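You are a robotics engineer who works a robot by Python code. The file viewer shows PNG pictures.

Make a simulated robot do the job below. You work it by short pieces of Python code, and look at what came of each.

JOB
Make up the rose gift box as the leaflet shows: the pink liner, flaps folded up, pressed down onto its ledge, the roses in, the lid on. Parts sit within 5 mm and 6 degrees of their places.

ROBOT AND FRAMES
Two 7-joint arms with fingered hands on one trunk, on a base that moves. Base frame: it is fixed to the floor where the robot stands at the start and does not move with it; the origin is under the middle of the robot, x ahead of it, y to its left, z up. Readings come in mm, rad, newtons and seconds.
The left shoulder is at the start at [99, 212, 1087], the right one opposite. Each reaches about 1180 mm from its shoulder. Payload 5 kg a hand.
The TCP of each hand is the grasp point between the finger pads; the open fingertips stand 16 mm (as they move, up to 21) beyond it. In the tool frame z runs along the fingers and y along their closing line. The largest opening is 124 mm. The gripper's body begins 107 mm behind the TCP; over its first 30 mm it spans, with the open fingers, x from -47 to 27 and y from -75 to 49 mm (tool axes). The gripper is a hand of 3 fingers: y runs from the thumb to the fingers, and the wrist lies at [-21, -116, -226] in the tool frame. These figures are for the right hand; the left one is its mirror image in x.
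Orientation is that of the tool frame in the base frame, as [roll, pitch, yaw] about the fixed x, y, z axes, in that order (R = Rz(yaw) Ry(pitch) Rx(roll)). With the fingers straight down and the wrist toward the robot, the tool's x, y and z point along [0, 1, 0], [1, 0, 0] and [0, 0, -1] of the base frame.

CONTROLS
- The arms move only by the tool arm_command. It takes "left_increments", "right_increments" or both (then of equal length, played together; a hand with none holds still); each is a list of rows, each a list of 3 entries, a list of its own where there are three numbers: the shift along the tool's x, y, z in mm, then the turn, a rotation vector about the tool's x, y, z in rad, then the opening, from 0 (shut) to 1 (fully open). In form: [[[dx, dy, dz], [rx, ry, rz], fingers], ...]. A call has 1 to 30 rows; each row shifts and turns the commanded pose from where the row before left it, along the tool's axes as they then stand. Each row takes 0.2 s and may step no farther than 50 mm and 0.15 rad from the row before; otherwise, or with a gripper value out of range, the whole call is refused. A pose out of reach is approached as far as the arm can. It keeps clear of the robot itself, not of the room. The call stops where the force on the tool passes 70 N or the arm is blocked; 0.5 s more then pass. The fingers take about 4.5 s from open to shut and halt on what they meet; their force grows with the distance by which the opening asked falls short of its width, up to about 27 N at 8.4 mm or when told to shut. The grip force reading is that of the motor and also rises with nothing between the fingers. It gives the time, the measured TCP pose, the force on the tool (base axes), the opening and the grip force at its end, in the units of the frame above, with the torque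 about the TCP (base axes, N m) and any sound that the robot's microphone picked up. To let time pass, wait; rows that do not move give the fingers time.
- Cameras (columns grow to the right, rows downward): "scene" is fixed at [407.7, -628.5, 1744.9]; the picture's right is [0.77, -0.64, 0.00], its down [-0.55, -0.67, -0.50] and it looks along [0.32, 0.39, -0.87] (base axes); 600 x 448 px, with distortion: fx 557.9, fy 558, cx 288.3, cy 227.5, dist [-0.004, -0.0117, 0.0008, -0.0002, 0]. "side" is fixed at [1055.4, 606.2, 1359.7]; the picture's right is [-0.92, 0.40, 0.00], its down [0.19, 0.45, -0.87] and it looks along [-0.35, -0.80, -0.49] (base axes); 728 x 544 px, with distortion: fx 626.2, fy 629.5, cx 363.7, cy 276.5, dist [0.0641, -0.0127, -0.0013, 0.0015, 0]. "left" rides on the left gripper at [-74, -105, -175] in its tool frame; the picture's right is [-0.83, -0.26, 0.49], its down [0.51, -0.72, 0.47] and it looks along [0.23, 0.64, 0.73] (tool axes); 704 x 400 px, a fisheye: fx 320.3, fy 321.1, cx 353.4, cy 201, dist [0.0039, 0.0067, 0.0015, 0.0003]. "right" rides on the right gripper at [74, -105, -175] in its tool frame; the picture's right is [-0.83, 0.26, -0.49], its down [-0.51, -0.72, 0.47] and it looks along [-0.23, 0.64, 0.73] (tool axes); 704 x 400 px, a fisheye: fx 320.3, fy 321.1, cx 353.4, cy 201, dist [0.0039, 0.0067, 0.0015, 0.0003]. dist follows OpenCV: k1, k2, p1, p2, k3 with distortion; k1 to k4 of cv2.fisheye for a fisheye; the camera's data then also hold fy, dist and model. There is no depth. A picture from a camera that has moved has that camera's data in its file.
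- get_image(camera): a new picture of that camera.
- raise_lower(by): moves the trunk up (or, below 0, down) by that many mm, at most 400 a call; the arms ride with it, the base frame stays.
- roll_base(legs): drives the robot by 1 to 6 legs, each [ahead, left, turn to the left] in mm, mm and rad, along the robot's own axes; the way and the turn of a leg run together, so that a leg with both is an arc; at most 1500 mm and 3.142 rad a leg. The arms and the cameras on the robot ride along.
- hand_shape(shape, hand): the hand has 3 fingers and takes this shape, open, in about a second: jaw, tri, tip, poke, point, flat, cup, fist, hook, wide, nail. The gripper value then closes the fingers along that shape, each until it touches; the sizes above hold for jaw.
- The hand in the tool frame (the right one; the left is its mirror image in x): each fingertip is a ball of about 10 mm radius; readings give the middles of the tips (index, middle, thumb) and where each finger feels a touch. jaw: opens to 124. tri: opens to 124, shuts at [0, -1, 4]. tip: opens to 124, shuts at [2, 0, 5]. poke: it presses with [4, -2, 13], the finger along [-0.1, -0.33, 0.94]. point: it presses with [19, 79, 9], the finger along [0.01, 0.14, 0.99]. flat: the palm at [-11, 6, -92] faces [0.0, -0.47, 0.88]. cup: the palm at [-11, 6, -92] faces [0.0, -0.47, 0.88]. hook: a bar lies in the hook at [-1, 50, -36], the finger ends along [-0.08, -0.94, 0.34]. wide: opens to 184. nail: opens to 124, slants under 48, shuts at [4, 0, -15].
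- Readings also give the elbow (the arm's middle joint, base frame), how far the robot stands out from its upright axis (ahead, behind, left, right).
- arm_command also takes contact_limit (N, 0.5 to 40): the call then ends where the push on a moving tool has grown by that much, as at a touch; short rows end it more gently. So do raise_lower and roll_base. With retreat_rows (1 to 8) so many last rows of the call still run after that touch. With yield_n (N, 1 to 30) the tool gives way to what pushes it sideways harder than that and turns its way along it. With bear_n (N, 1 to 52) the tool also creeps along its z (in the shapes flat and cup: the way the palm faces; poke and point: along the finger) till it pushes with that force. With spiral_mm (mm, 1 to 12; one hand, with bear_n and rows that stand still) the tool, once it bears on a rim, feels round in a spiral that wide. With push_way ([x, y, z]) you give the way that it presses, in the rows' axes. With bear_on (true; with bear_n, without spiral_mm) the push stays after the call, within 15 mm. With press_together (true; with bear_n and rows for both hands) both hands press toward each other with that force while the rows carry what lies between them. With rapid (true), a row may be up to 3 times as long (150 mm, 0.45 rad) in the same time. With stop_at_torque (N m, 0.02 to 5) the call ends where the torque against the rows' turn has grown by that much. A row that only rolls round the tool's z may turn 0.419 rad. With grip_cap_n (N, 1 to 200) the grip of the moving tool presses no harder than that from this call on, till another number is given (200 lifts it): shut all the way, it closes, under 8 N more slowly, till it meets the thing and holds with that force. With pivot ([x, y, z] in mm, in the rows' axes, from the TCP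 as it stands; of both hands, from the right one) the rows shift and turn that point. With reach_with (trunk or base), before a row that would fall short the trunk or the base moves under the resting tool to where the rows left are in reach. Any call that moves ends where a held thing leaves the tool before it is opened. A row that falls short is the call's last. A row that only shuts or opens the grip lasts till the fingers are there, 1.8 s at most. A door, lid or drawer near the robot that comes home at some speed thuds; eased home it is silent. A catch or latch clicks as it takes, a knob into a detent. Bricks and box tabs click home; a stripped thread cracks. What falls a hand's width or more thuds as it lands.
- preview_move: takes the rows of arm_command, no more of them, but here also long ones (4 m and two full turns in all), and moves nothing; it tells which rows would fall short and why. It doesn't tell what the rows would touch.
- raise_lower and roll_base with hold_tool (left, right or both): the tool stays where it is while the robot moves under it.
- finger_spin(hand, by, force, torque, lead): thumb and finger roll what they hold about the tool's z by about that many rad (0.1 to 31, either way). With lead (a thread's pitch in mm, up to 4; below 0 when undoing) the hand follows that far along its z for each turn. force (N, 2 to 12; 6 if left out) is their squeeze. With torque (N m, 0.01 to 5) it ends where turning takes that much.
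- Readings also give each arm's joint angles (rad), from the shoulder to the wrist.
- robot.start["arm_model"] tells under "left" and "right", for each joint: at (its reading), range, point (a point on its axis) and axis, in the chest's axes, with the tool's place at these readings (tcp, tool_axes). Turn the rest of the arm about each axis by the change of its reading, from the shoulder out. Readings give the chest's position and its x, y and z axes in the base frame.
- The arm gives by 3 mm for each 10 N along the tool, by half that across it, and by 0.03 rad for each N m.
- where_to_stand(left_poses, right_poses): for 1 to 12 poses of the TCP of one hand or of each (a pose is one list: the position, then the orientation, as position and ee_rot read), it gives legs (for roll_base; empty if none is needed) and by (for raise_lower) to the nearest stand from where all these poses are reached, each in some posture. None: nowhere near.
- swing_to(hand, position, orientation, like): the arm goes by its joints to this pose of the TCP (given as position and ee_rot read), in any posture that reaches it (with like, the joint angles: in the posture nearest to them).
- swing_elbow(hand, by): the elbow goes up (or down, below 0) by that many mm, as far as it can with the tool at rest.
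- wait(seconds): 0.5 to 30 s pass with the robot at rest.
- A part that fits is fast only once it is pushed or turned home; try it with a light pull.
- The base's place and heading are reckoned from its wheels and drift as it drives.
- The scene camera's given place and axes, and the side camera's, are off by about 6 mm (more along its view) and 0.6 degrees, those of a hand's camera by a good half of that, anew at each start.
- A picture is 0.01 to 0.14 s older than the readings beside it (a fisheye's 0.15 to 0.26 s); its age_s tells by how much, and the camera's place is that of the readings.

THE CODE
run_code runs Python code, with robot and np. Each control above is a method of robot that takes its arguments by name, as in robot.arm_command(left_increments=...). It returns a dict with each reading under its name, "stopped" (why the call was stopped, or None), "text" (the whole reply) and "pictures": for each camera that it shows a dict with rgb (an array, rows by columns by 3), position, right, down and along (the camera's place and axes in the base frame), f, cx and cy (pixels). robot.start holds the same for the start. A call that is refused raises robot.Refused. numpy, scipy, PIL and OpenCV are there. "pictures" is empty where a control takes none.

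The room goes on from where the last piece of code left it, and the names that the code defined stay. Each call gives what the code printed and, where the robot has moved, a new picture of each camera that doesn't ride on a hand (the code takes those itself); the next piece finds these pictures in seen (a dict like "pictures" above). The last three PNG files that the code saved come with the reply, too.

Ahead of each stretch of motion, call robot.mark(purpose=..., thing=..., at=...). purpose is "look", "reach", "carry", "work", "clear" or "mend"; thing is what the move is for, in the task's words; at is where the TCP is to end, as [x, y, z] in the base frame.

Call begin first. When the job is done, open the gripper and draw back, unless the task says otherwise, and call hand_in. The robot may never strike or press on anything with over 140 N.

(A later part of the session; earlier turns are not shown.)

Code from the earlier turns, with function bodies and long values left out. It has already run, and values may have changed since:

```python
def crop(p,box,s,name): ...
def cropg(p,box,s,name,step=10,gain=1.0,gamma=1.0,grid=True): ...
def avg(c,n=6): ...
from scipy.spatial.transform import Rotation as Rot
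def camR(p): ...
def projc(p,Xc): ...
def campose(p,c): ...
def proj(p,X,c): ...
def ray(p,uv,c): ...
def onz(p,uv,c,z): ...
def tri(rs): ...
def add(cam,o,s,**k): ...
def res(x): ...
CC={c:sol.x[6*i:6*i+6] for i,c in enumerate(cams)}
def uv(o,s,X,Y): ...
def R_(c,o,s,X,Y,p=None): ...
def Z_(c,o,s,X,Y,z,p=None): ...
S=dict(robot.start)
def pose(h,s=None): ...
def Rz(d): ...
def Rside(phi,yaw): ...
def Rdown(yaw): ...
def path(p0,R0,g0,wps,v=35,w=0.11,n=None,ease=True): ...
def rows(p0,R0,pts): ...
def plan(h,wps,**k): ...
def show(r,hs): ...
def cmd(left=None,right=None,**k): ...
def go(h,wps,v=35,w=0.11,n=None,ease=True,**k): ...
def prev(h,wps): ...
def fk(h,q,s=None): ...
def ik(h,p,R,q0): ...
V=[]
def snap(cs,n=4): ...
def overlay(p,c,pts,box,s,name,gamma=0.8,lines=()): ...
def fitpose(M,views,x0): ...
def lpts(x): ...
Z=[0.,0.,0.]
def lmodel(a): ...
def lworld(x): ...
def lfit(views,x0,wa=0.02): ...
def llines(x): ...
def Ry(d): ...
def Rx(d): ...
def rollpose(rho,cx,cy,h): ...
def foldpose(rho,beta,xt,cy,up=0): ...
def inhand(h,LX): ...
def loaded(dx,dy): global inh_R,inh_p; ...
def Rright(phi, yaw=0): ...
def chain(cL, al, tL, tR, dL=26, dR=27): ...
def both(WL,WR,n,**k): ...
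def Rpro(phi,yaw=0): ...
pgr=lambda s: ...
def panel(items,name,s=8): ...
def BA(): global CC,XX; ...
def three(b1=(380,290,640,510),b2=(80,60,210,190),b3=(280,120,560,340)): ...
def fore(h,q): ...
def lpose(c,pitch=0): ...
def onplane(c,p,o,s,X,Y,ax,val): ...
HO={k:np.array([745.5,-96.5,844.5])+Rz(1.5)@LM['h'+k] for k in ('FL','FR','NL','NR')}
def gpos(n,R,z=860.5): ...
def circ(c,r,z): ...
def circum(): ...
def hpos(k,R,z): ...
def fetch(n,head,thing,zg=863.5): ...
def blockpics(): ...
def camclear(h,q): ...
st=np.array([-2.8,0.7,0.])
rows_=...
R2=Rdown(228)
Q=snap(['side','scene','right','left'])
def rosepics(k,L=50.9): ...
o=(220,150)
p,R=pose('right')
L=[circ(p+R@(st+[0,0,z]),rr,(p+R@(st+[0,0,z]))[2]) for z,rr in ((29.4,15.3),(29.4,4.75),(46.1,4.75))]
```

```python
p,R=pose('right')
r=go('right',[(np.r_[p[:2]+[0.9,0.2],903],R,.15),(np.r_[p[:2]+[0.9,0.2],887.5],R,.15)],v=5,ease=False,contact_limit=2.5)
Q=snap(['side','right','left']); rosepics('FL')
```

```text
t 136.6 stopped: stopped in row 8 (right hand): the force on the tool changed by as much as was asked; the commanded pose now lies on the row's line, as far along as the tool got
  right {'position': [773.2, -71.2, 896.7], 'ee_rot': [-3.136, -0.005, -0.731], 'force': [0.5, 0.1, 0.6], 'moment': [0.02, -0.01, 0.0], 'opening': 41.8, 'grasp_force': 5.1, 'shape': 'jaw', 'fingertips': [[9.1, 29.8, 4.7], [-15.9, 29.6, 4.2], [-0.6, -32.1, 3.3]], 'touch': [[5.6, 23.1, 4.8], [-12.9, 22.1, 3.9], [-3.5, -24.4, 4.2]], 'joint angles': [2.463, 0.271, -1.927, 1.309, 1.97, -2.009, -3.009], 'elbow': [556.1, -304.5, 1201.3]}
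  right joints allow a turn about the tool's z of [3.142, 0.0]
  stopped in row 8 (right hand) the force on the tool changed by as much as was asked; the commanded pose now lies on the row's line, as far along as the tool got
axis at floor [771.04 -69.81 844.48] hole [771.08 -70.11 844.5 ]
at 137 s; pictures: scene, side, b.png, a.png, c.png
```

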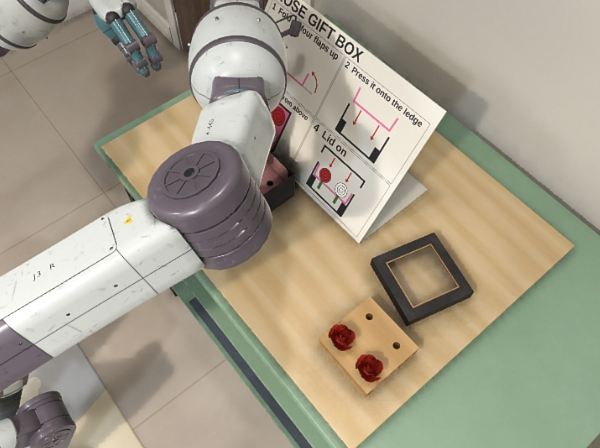

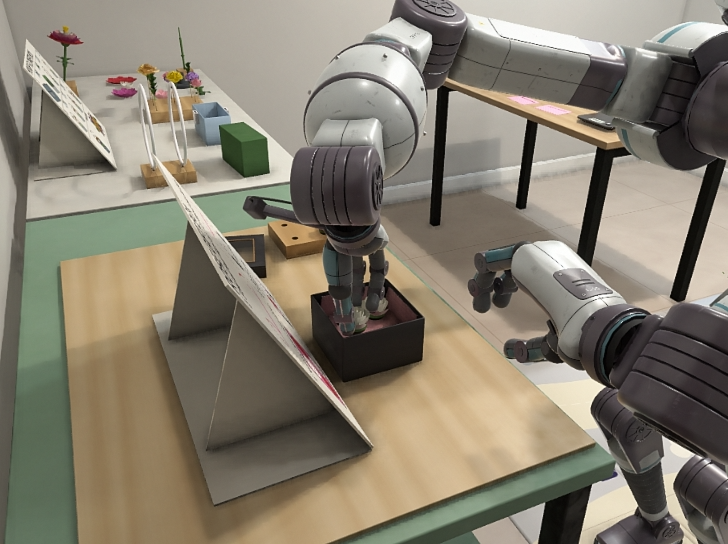

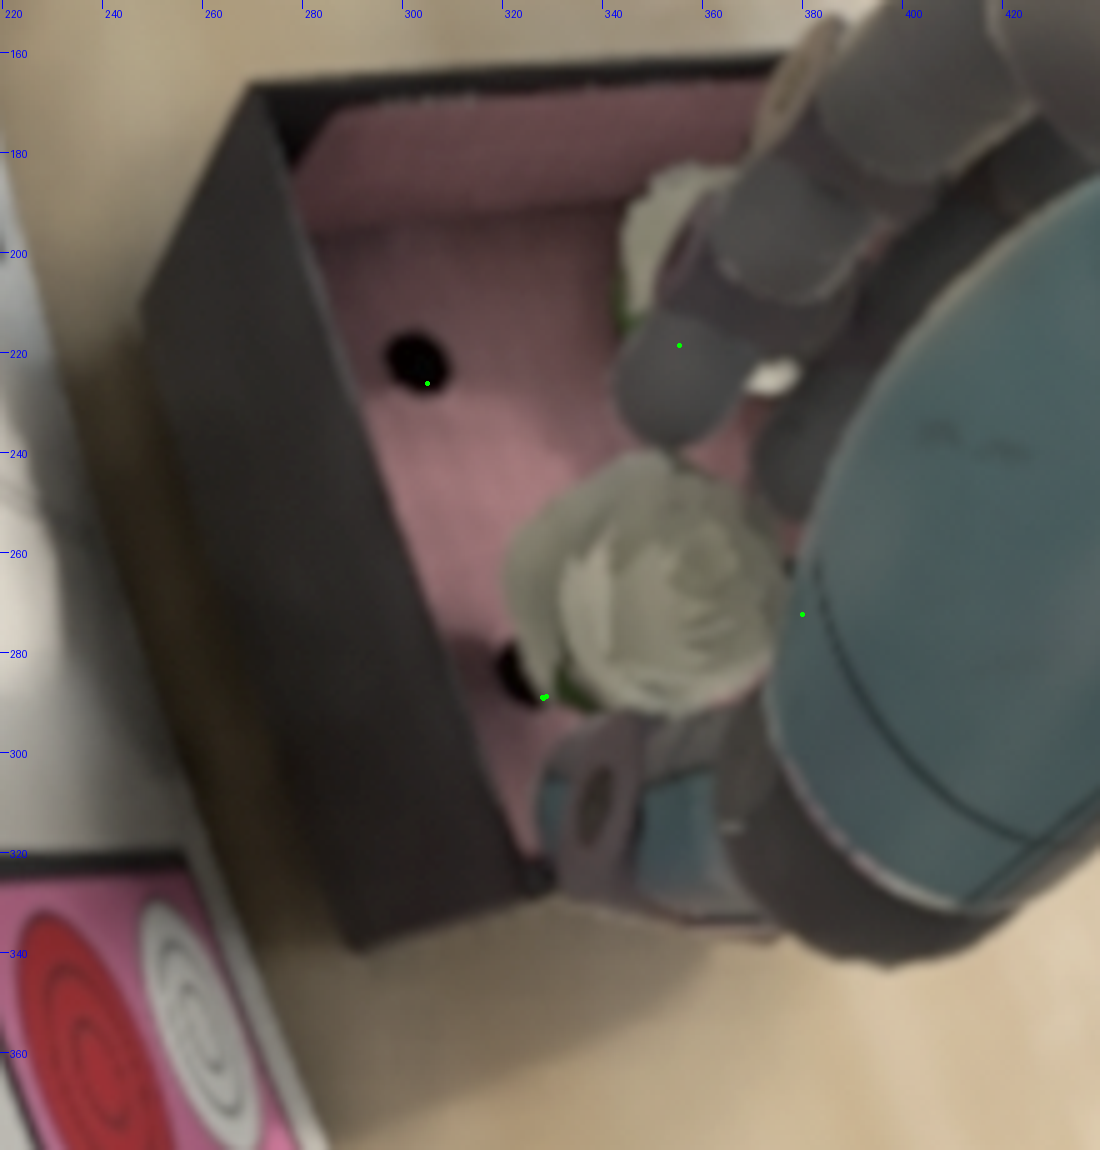

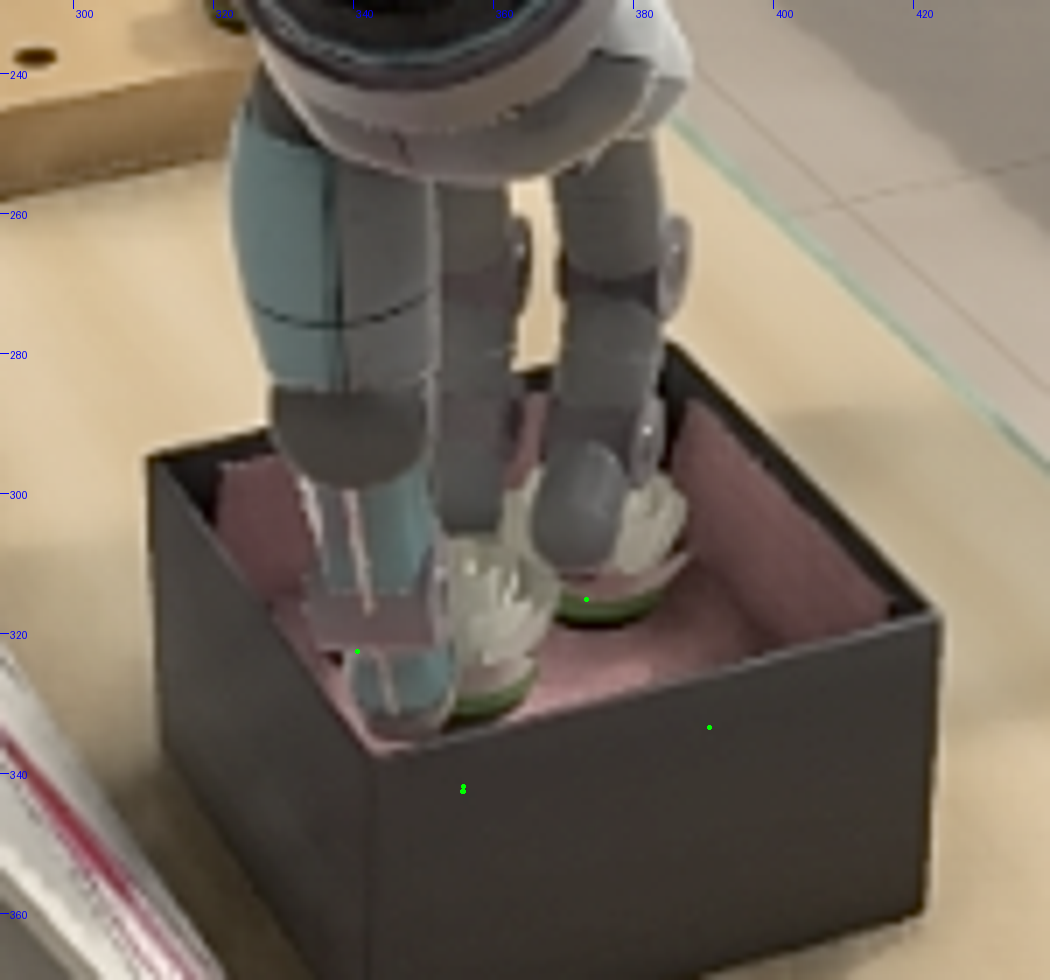

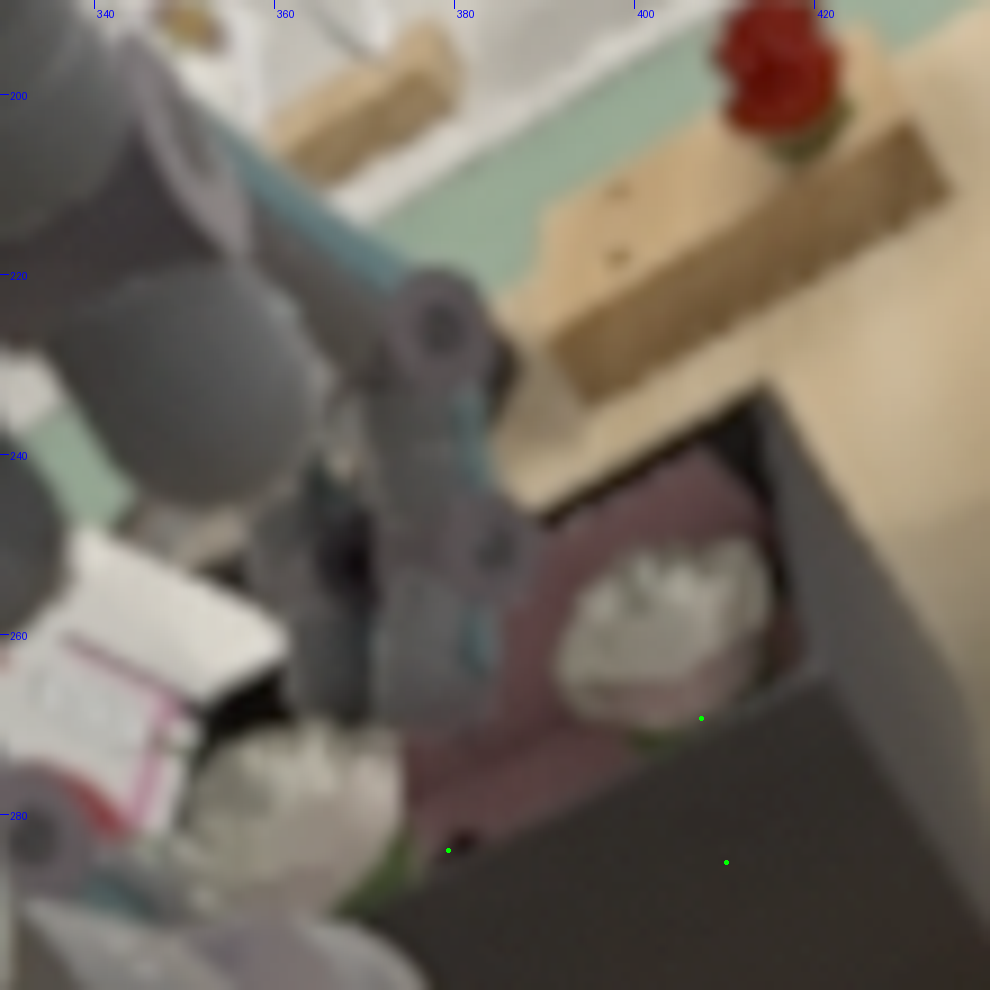

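```python
Q=snap(['side','right','left'],n=10)
p,R=pose('right')
L=[circ(p+R@(st+[0,0,z]),rr,(p+R@(st+[0,0,z]))[2]) for z,rr in ((29.4,15.3),(29.4,4.75),(46.1,4.75))]
overlay(Q['side'],CC['side'],[],(335,295,385,350),18,'a.png',gamma=0.7,lines=L)
overlay(Q['right'],CC['right'],[],(305,260,360,310),20,'b.png',gamma=0.45,lines=L[1:])
Q0=V[-3][1]
overlay(Q0['right'],CC['right'],[],(305,260,360,310),20,'c.png',gamma=0.45)
o=(220,150)
for n,(X,Y,z) in dict(FR=(417,362,844.5),cFR=(249,87,882.5),cFL=(524,898,882.5),bFL=(354,953,809.7)).items():
    print(n,Z_('right',o,5,X,Y,z,p=Q['right']))
print(CC)
```

```text
FR [ 771.9  -130.27  844.5 ]
cFR [ 805.08 -162.64  882.5 ]
cFL [804.98 -41.07 882.5 ]
bFL [803.2  -41.26 809.7 ]
{'scene': array([2.61, 1.44, 4.94, 0.  , 0.01, 0.02]), 'side': array([-1.1 ,  1.66,  3.07, -0.  , -0.  , -0.  ]), 'left': array([ 2.77, -0.78,  3.91, -0.  ,  0.01,  0.  ]), 'right': array([ 0.5 ,  1.68,  2.66, -0.01,  0.  , -0.  ])}
at 137 s; pictures: a.png, b.png, c.png
```

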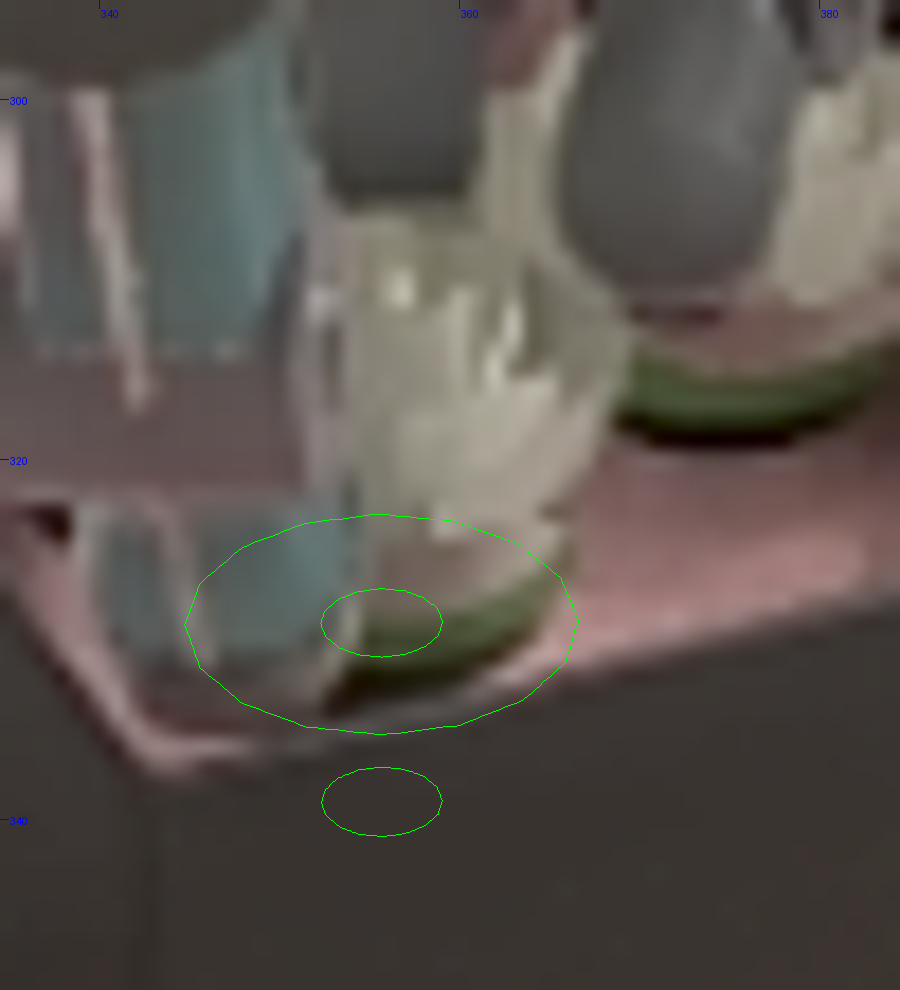

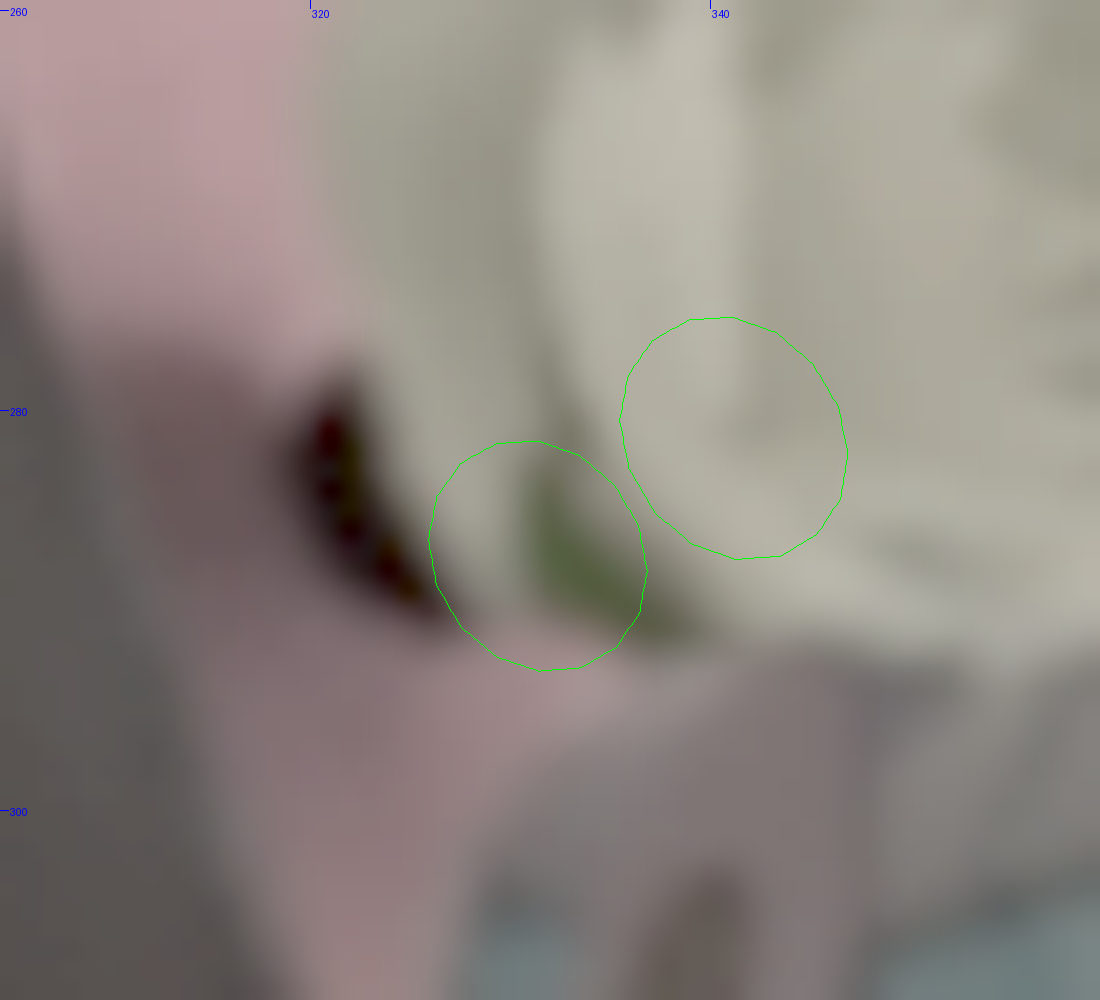

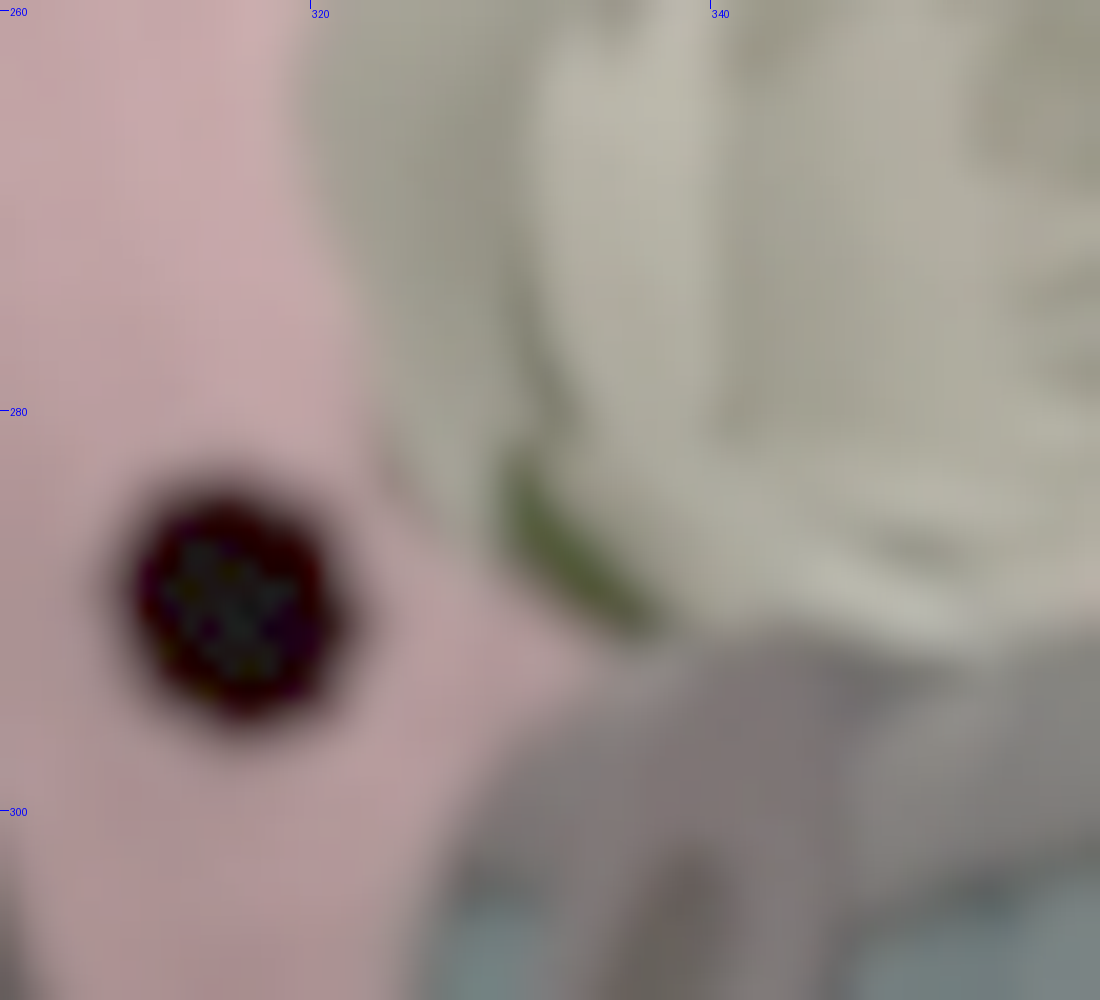

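```python
def ball(c,r,cam):
    d=c-cam; d/=np.linalg.norm(d); a=np.cross(d,[0,0,1.]); a/=np.linalg.norm(a); b=np.cross(d,a)
    return [c+r*(np.cos(t)*a+np.sin(t)*b) for t in np.linspace(0,2*np.pi,25)]
def tipsL(cam,SS=None,r=10):
    SS=SS or S
    p=np.array(SS['right_position']); R=Rot.from_euler('xyz',SS['right_ee_rot']).as_matrix()
    return [ball(p+R@np.array(t),r,np.array(cam['position'])) for t in SS['right_fingertips']]
def sq(c,h,z,yaw=0): return [np.r_[c[:2],z]+Rz(yaw)@np.array([a*h,b*h,0]) for a,b in ((1,1),(1,-1),(-1,-1),(-1,1),(1,1))]
BX=[sq(np.array([742.7,-98.7]),h,882.5,0.2) for h in (59.3,61.5)]
overlay(Q['side'],CC['side'],[],(325,285,395,350),15,'a.png',gamma=0.6,lines=tipsL(Q['side'])+BX)
overlay(Q['right'],CC['right'],[],(290,200,400,345),8,'b.png',gamma=0.5,lines=tipsL(Q['right'])+BX)
overlay(Q['left'],CC['left'],[],(325,230,430,310),10,'c.png',gamma=0.5,lines=tipsL(Q['left'])+BX)
print([(i,np.round(v[0]['right_position']),list(v[1])) for i,v in enumerate(V)][-12:])
```

```text
[(28, array([ 744., -101.,  860.]), ['left', 'side', 'scene', 'right']), (29, array([ 734., -447.,  896.]), ['side', 'scene', 'right']), (30, array([ 734., -446.,  861.]), ['side', 'scene', 'right']), (31, array([ 735., -446.,  904.]), ['side', 'scene', 'right', 'left']), (32, array([ 716., -123.,  913.]), ['side', 'scene', 'right', 'left']), (33, array([ 717., -124.,  887.]), ['side', 'scene', 'right', 'left']), (34, array([ 718., -121.,  917.]), ['side', 'scene', 'right', 'left']), (35, array([ 736., -515.,  898.]), ['side', 'scene', 'right']), (36, array([ 736., -515.,  898.]), ['side', 'scene', 'right', 'left']), (37, array([771., -70., 915.]), ['side', 'scene', 'right', 'left']), (38, array([773., -71., 897.]), ['side', 'right', 'left']), (39, array([773., -71., 897.]),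 ['side', 'right', 'left'])]
at 137 s; pictures: a.png, b.png, c.png
```

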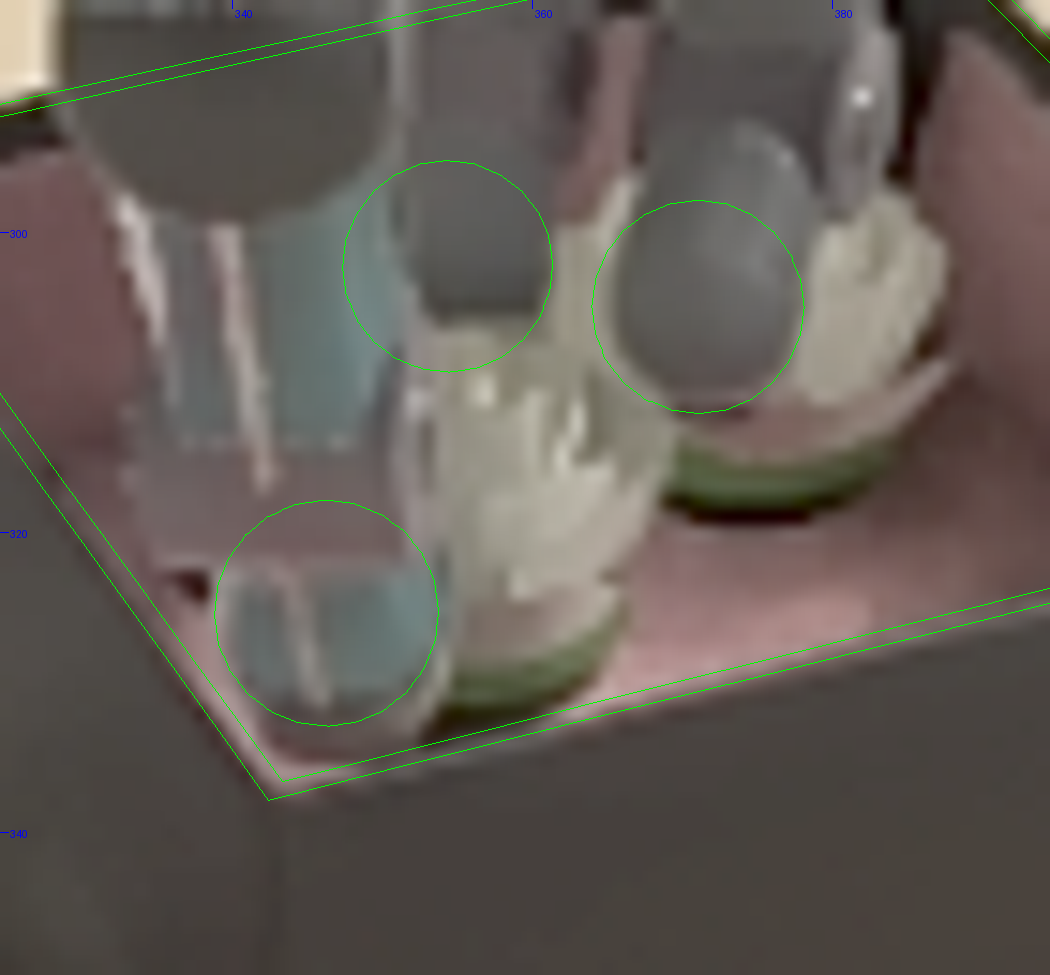

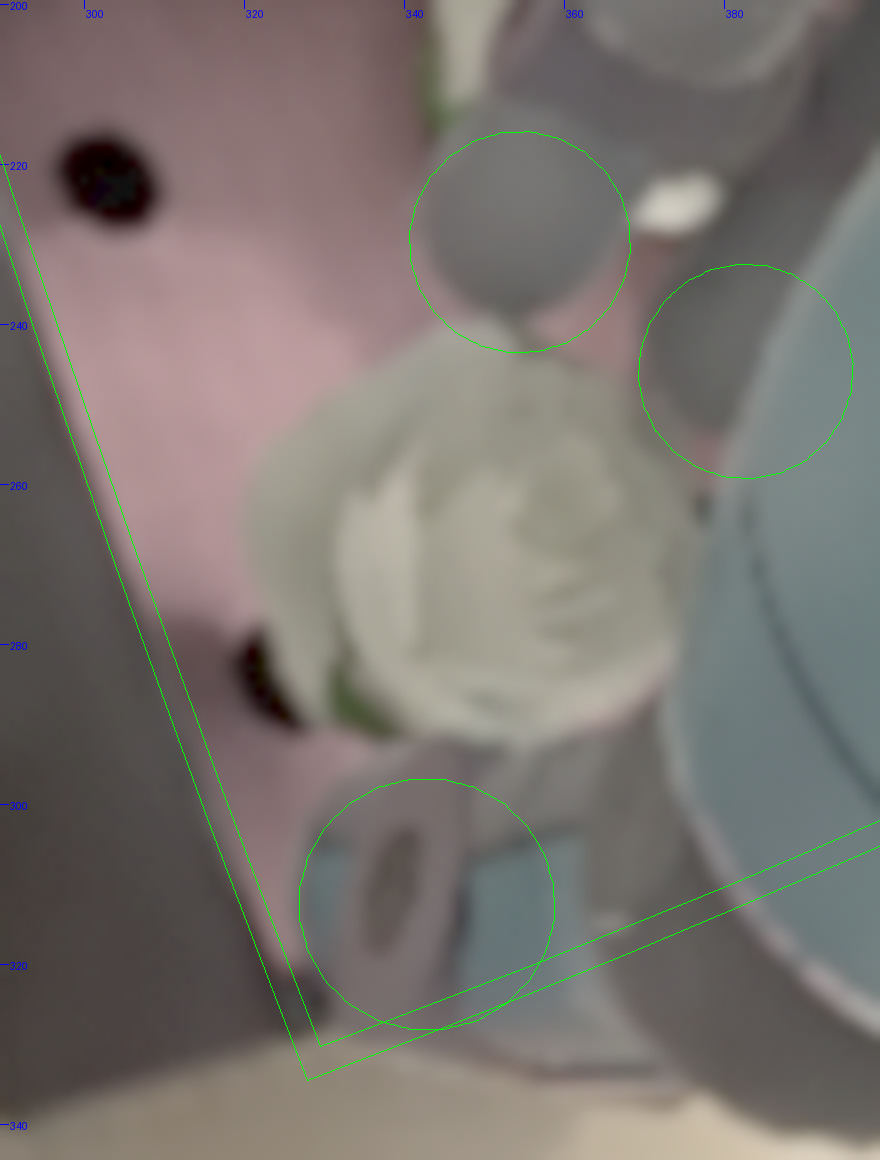

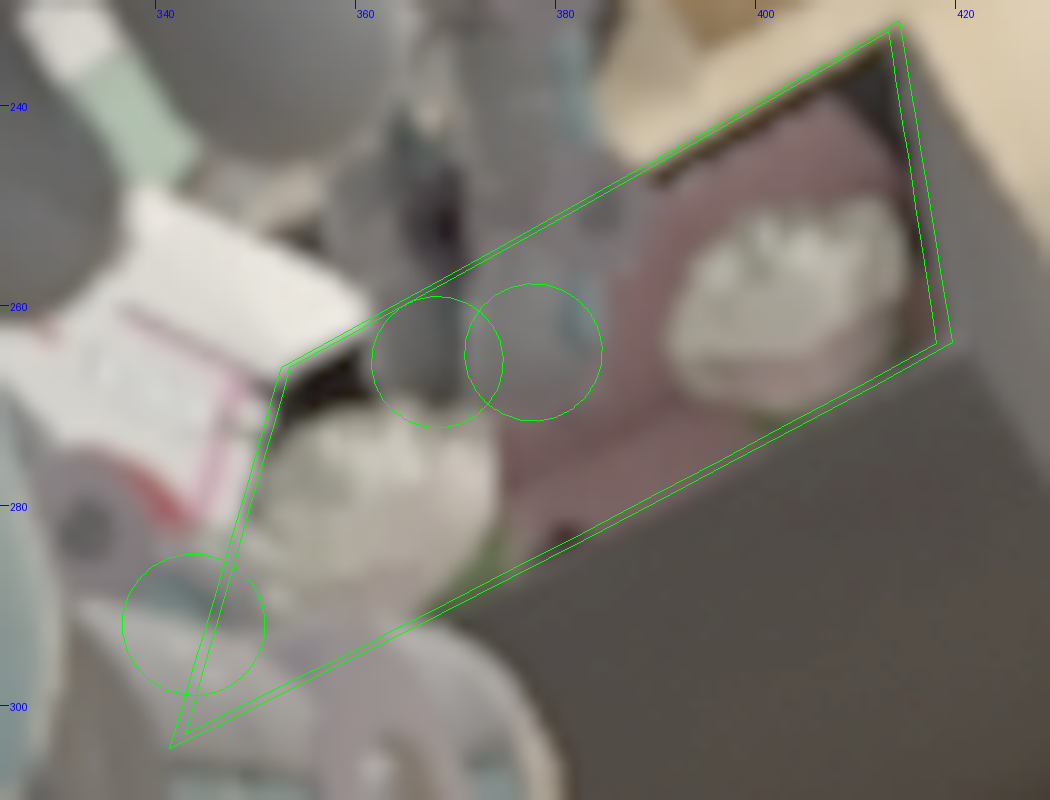

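```python
def lean(dx,dy):  # top of the tool leans by dx, dy degrees toward base +x, +y
    return Rot.from_rotvec(np.radians([-dy,dx,0])).as_matrix()
p,R=pose('right'); tipT=st+[0,0,50.9]; tip=p+R@tipT+[0,-0.9,0]
R3=lean(-2.5,-5.5)@R
p3=tip-R3@tipT
W=[(p3,R3,.15),(p3+[0,0,-10.5],R3,.15)]
rw=rows(p,R,[((p+p3)/2,lean(-1.25,-2.75)@R,.15),(p3,R3,.15)]+[(p3+[0,0,-d],R3,.15) for d in (2.5,5,7.5,10.5)])
t=robot.preview_move(right_increments=rw)['text']; print(t)
if 'every row' in t:
    r=cmd(right=rw,contact_limit=2.5)
    Q=snap(['side','right','left']); rosepics('FL')
```

```text
every row is in reach
right fingertips at the last pose, as now bent (base frame): [[758.0, -104.0, 878.0], [740.0, -88.0, 879.0], [792.0, -52.0, 886.0]]
t 138.1 stopped: None
  right {'position': [772.0, -77.2, 885.9], 'ee_rot': [-3.041, 0.031, -0.73], 'force': [-0.8, 1.6, 0.0], 'moment': [0.06, -0.04, 0.03], 'opening': 41.8, 'grasp_force': 5.1, 'shape': 'jaw', 'fingertips': [[9.1, 29.8, 4.7], [-15.9, 29.6, 4.2], [-0.6, -32.1, 3.3]], 'touch': [[6.4, 22.6, 4.6], [-12.1, 21.5, 4.0], [-2.7, -25.4, 3.7]], 'joint angles': [2.447, 0.342, -1.89, 1.379, 1.95, -1.93, -3.007], 'elbow': [549.7, -341.6, 1192.1]}
  right joints allow a turn about the tool's z of [3.142, 0.0]
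axis at floor [771.27 -71.9  844.75] hole [771.08 -70.11 844.5 ]
at 138 s; pictures: scene, side, b.png, a.png, c.png
```

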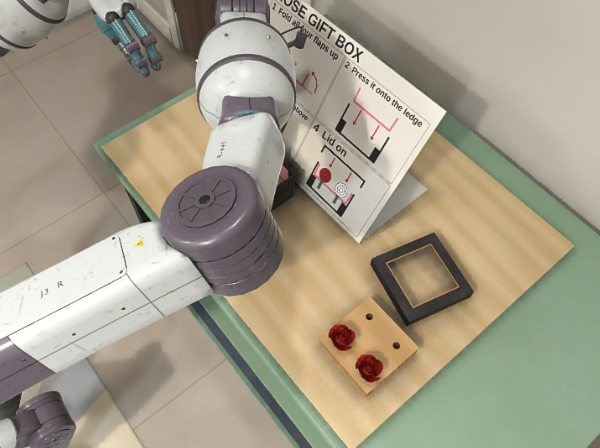

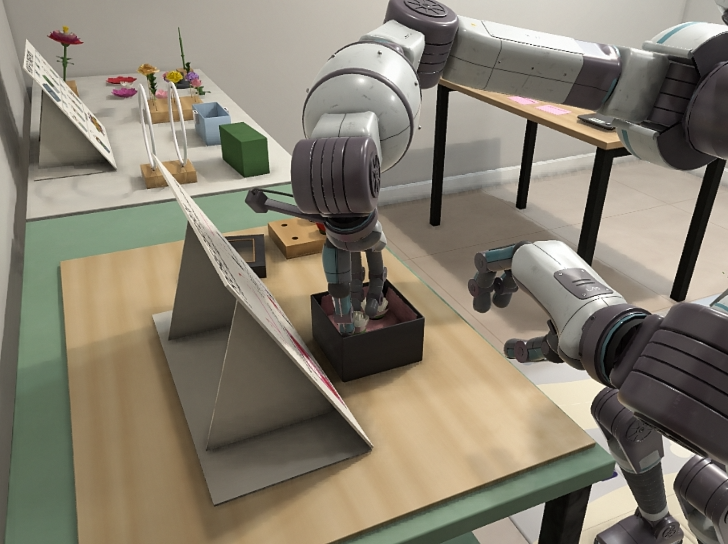

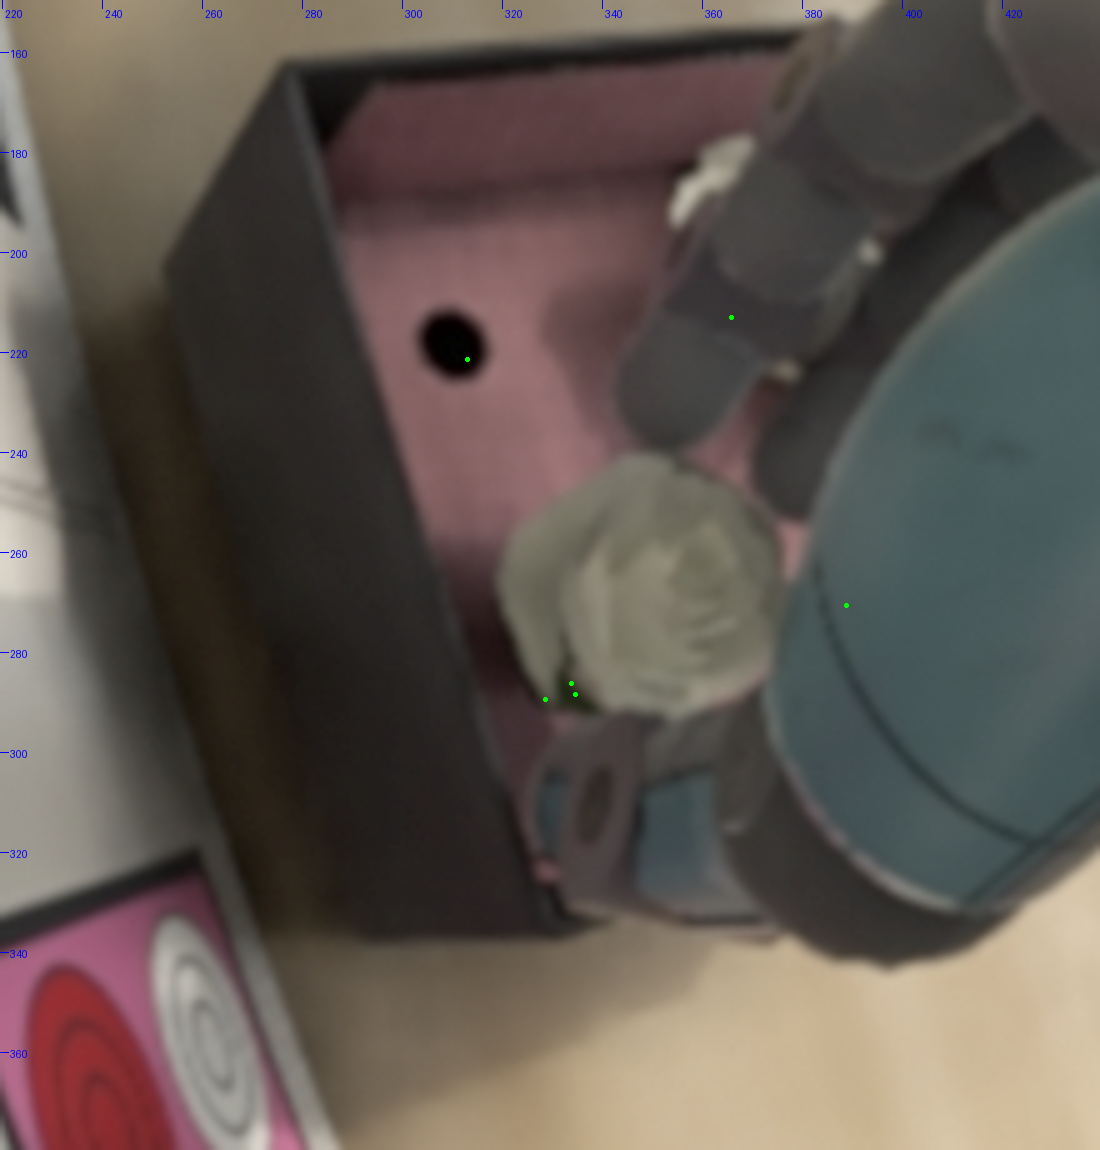

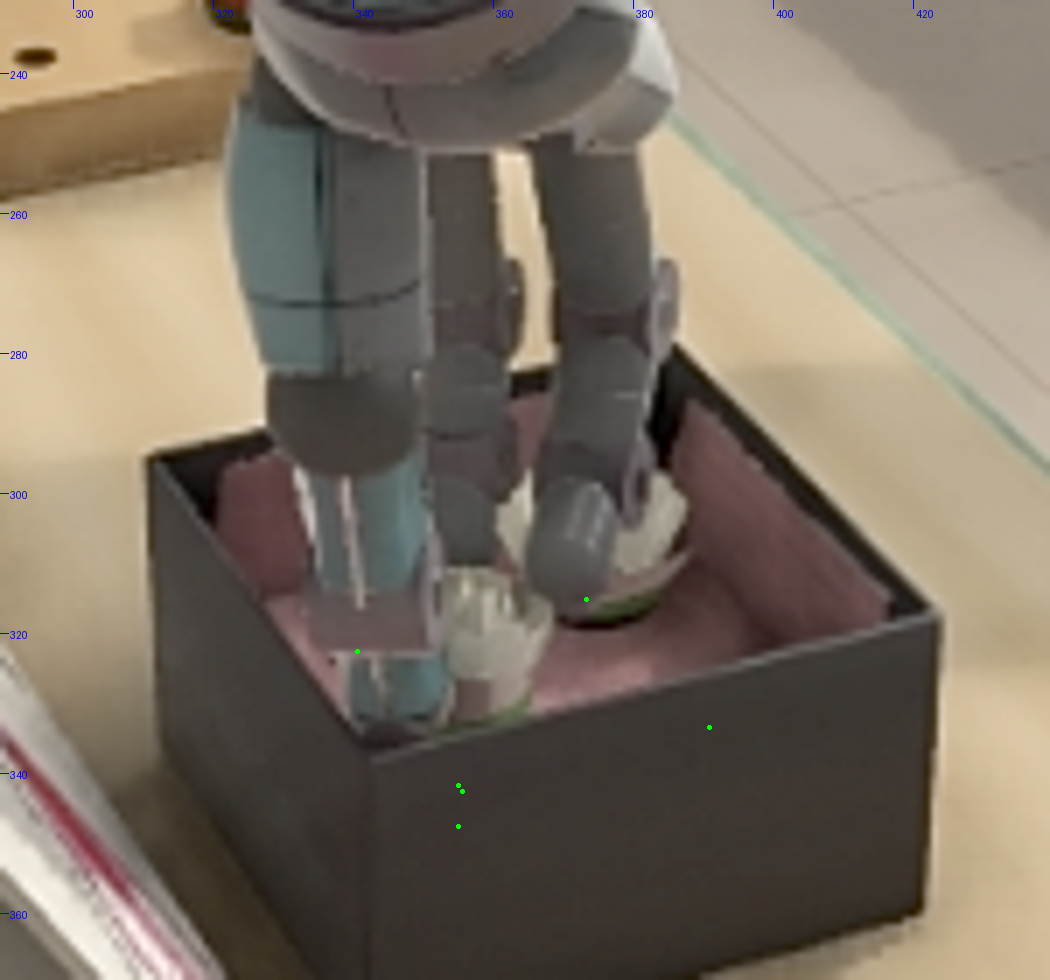

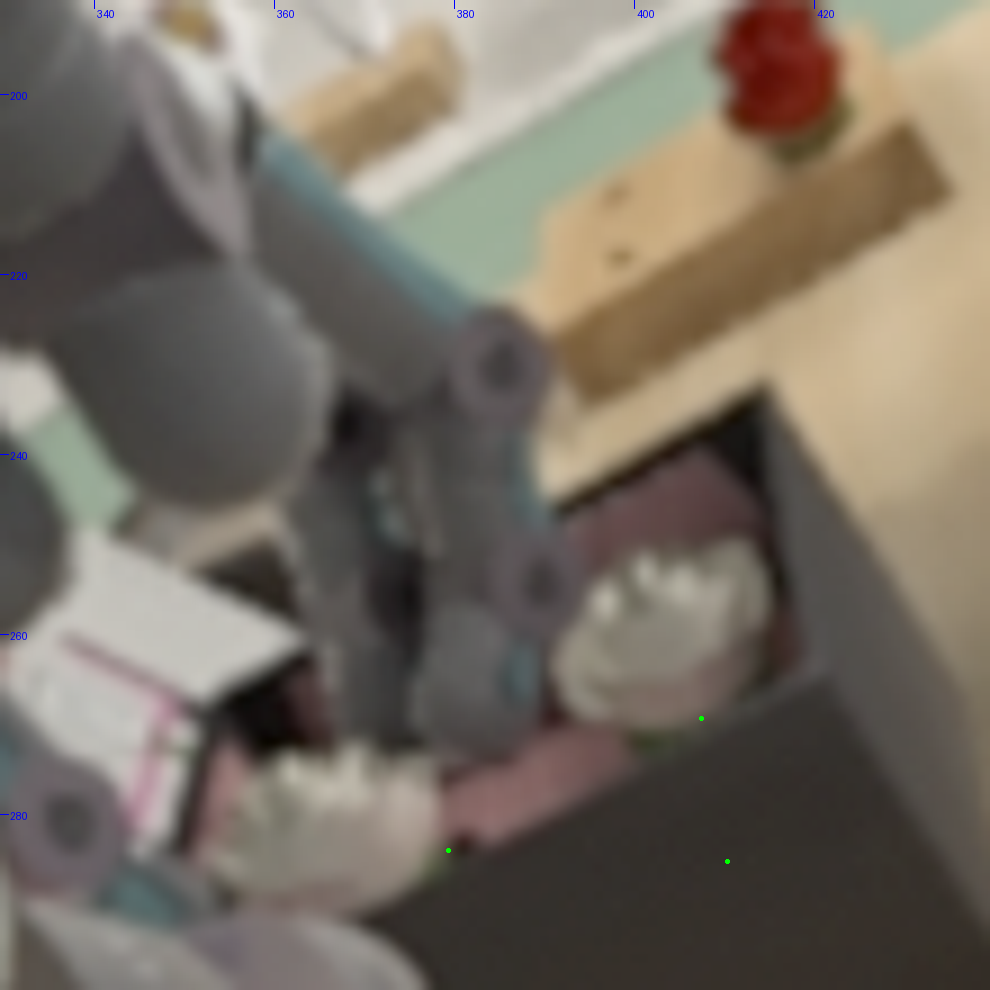

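```python
p,R=pose('right')
r=cmd(right=rows(p,R,[(p+[0,0,-2],R,.15),(p+[0,0,-4],R,.15)]),contact_limit=2.5)
p,R=pose('right')
robot.mark(purpose='clear',thing='white rose',at=[float(x) for x in p+R@np.array([0,3,-34])])
REL=[[[0,1.2,0],Z,.35],[[0,1.3,0],Z,.38],[[0,.5,0],Z,.39],[[0,0,-2],Z,.39],[[0,0,-6],Z,.39],[[0,0,-12],Z,.40],[[0,0,-14],Z,.42]]
r=cmd(right=REL)
Q=snap(['side','right','left']); rosepics('FL')
```

```text
t 138.9 stopped: None
  right {'position': [771.1, -76.1, 883.3], 'ee_rot': [-3.039, 0.031, -0.729], 'force': [-0.5, 0.6, 1.6], 'moment': [0.05, -0.05, 0.01], 'opening': 41.8, 'grasp_force': 4.7, 'shape': 'jaw', 'fingertips': [[9.1, 29.8, 4.7], [-15.3, 30.2, 3.6], [-0.6, -32.1, 3.3]], 'touch': [[6.2, 22.9, 4.4], [-12.2, 21.7, 4.1], [-0.9, -26.8, 2.4]], 'joint angles': [2.442, 0.342, -1.89, 1.379, 1.946, -1.925, -3.005], 'elbow': [550.9, -340.9, 1188.7]}
  right joints allow a turn about the tool's z of [3.142, 0.0]
t 141.2 stopped: None
  right {'position': [766.8, -83.1, 915.2], 'ee_rot': [-3.041, 0.031, -0.73], 'force': [0.4, -0.6, -0.4], 'moment': [0.01, -0.01, -0.02], 'opening': 52.6, 'grasp_force': 0.0, 'shape': 'jaw', 'fingertips': [[8.6, 36.5, 5.2], [-14.7, 35.2, 4.1], [-0.9, -36.3, 3.6]], 'joint angles': [2.482, 0.356, -1.88, 1.393, 1.972, -1.958, -3.004], 'elbow': [544.2, -346.1, 1208.5]}
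  right joints allow a turn about the tool's z of [3.142, 0.0]
axis at floor [767.36 -75.01 844.91] hole [771.08 -70.11 844.5 ]
at 141 s; pictures: scene, side, b.png, a.png, c.png
```

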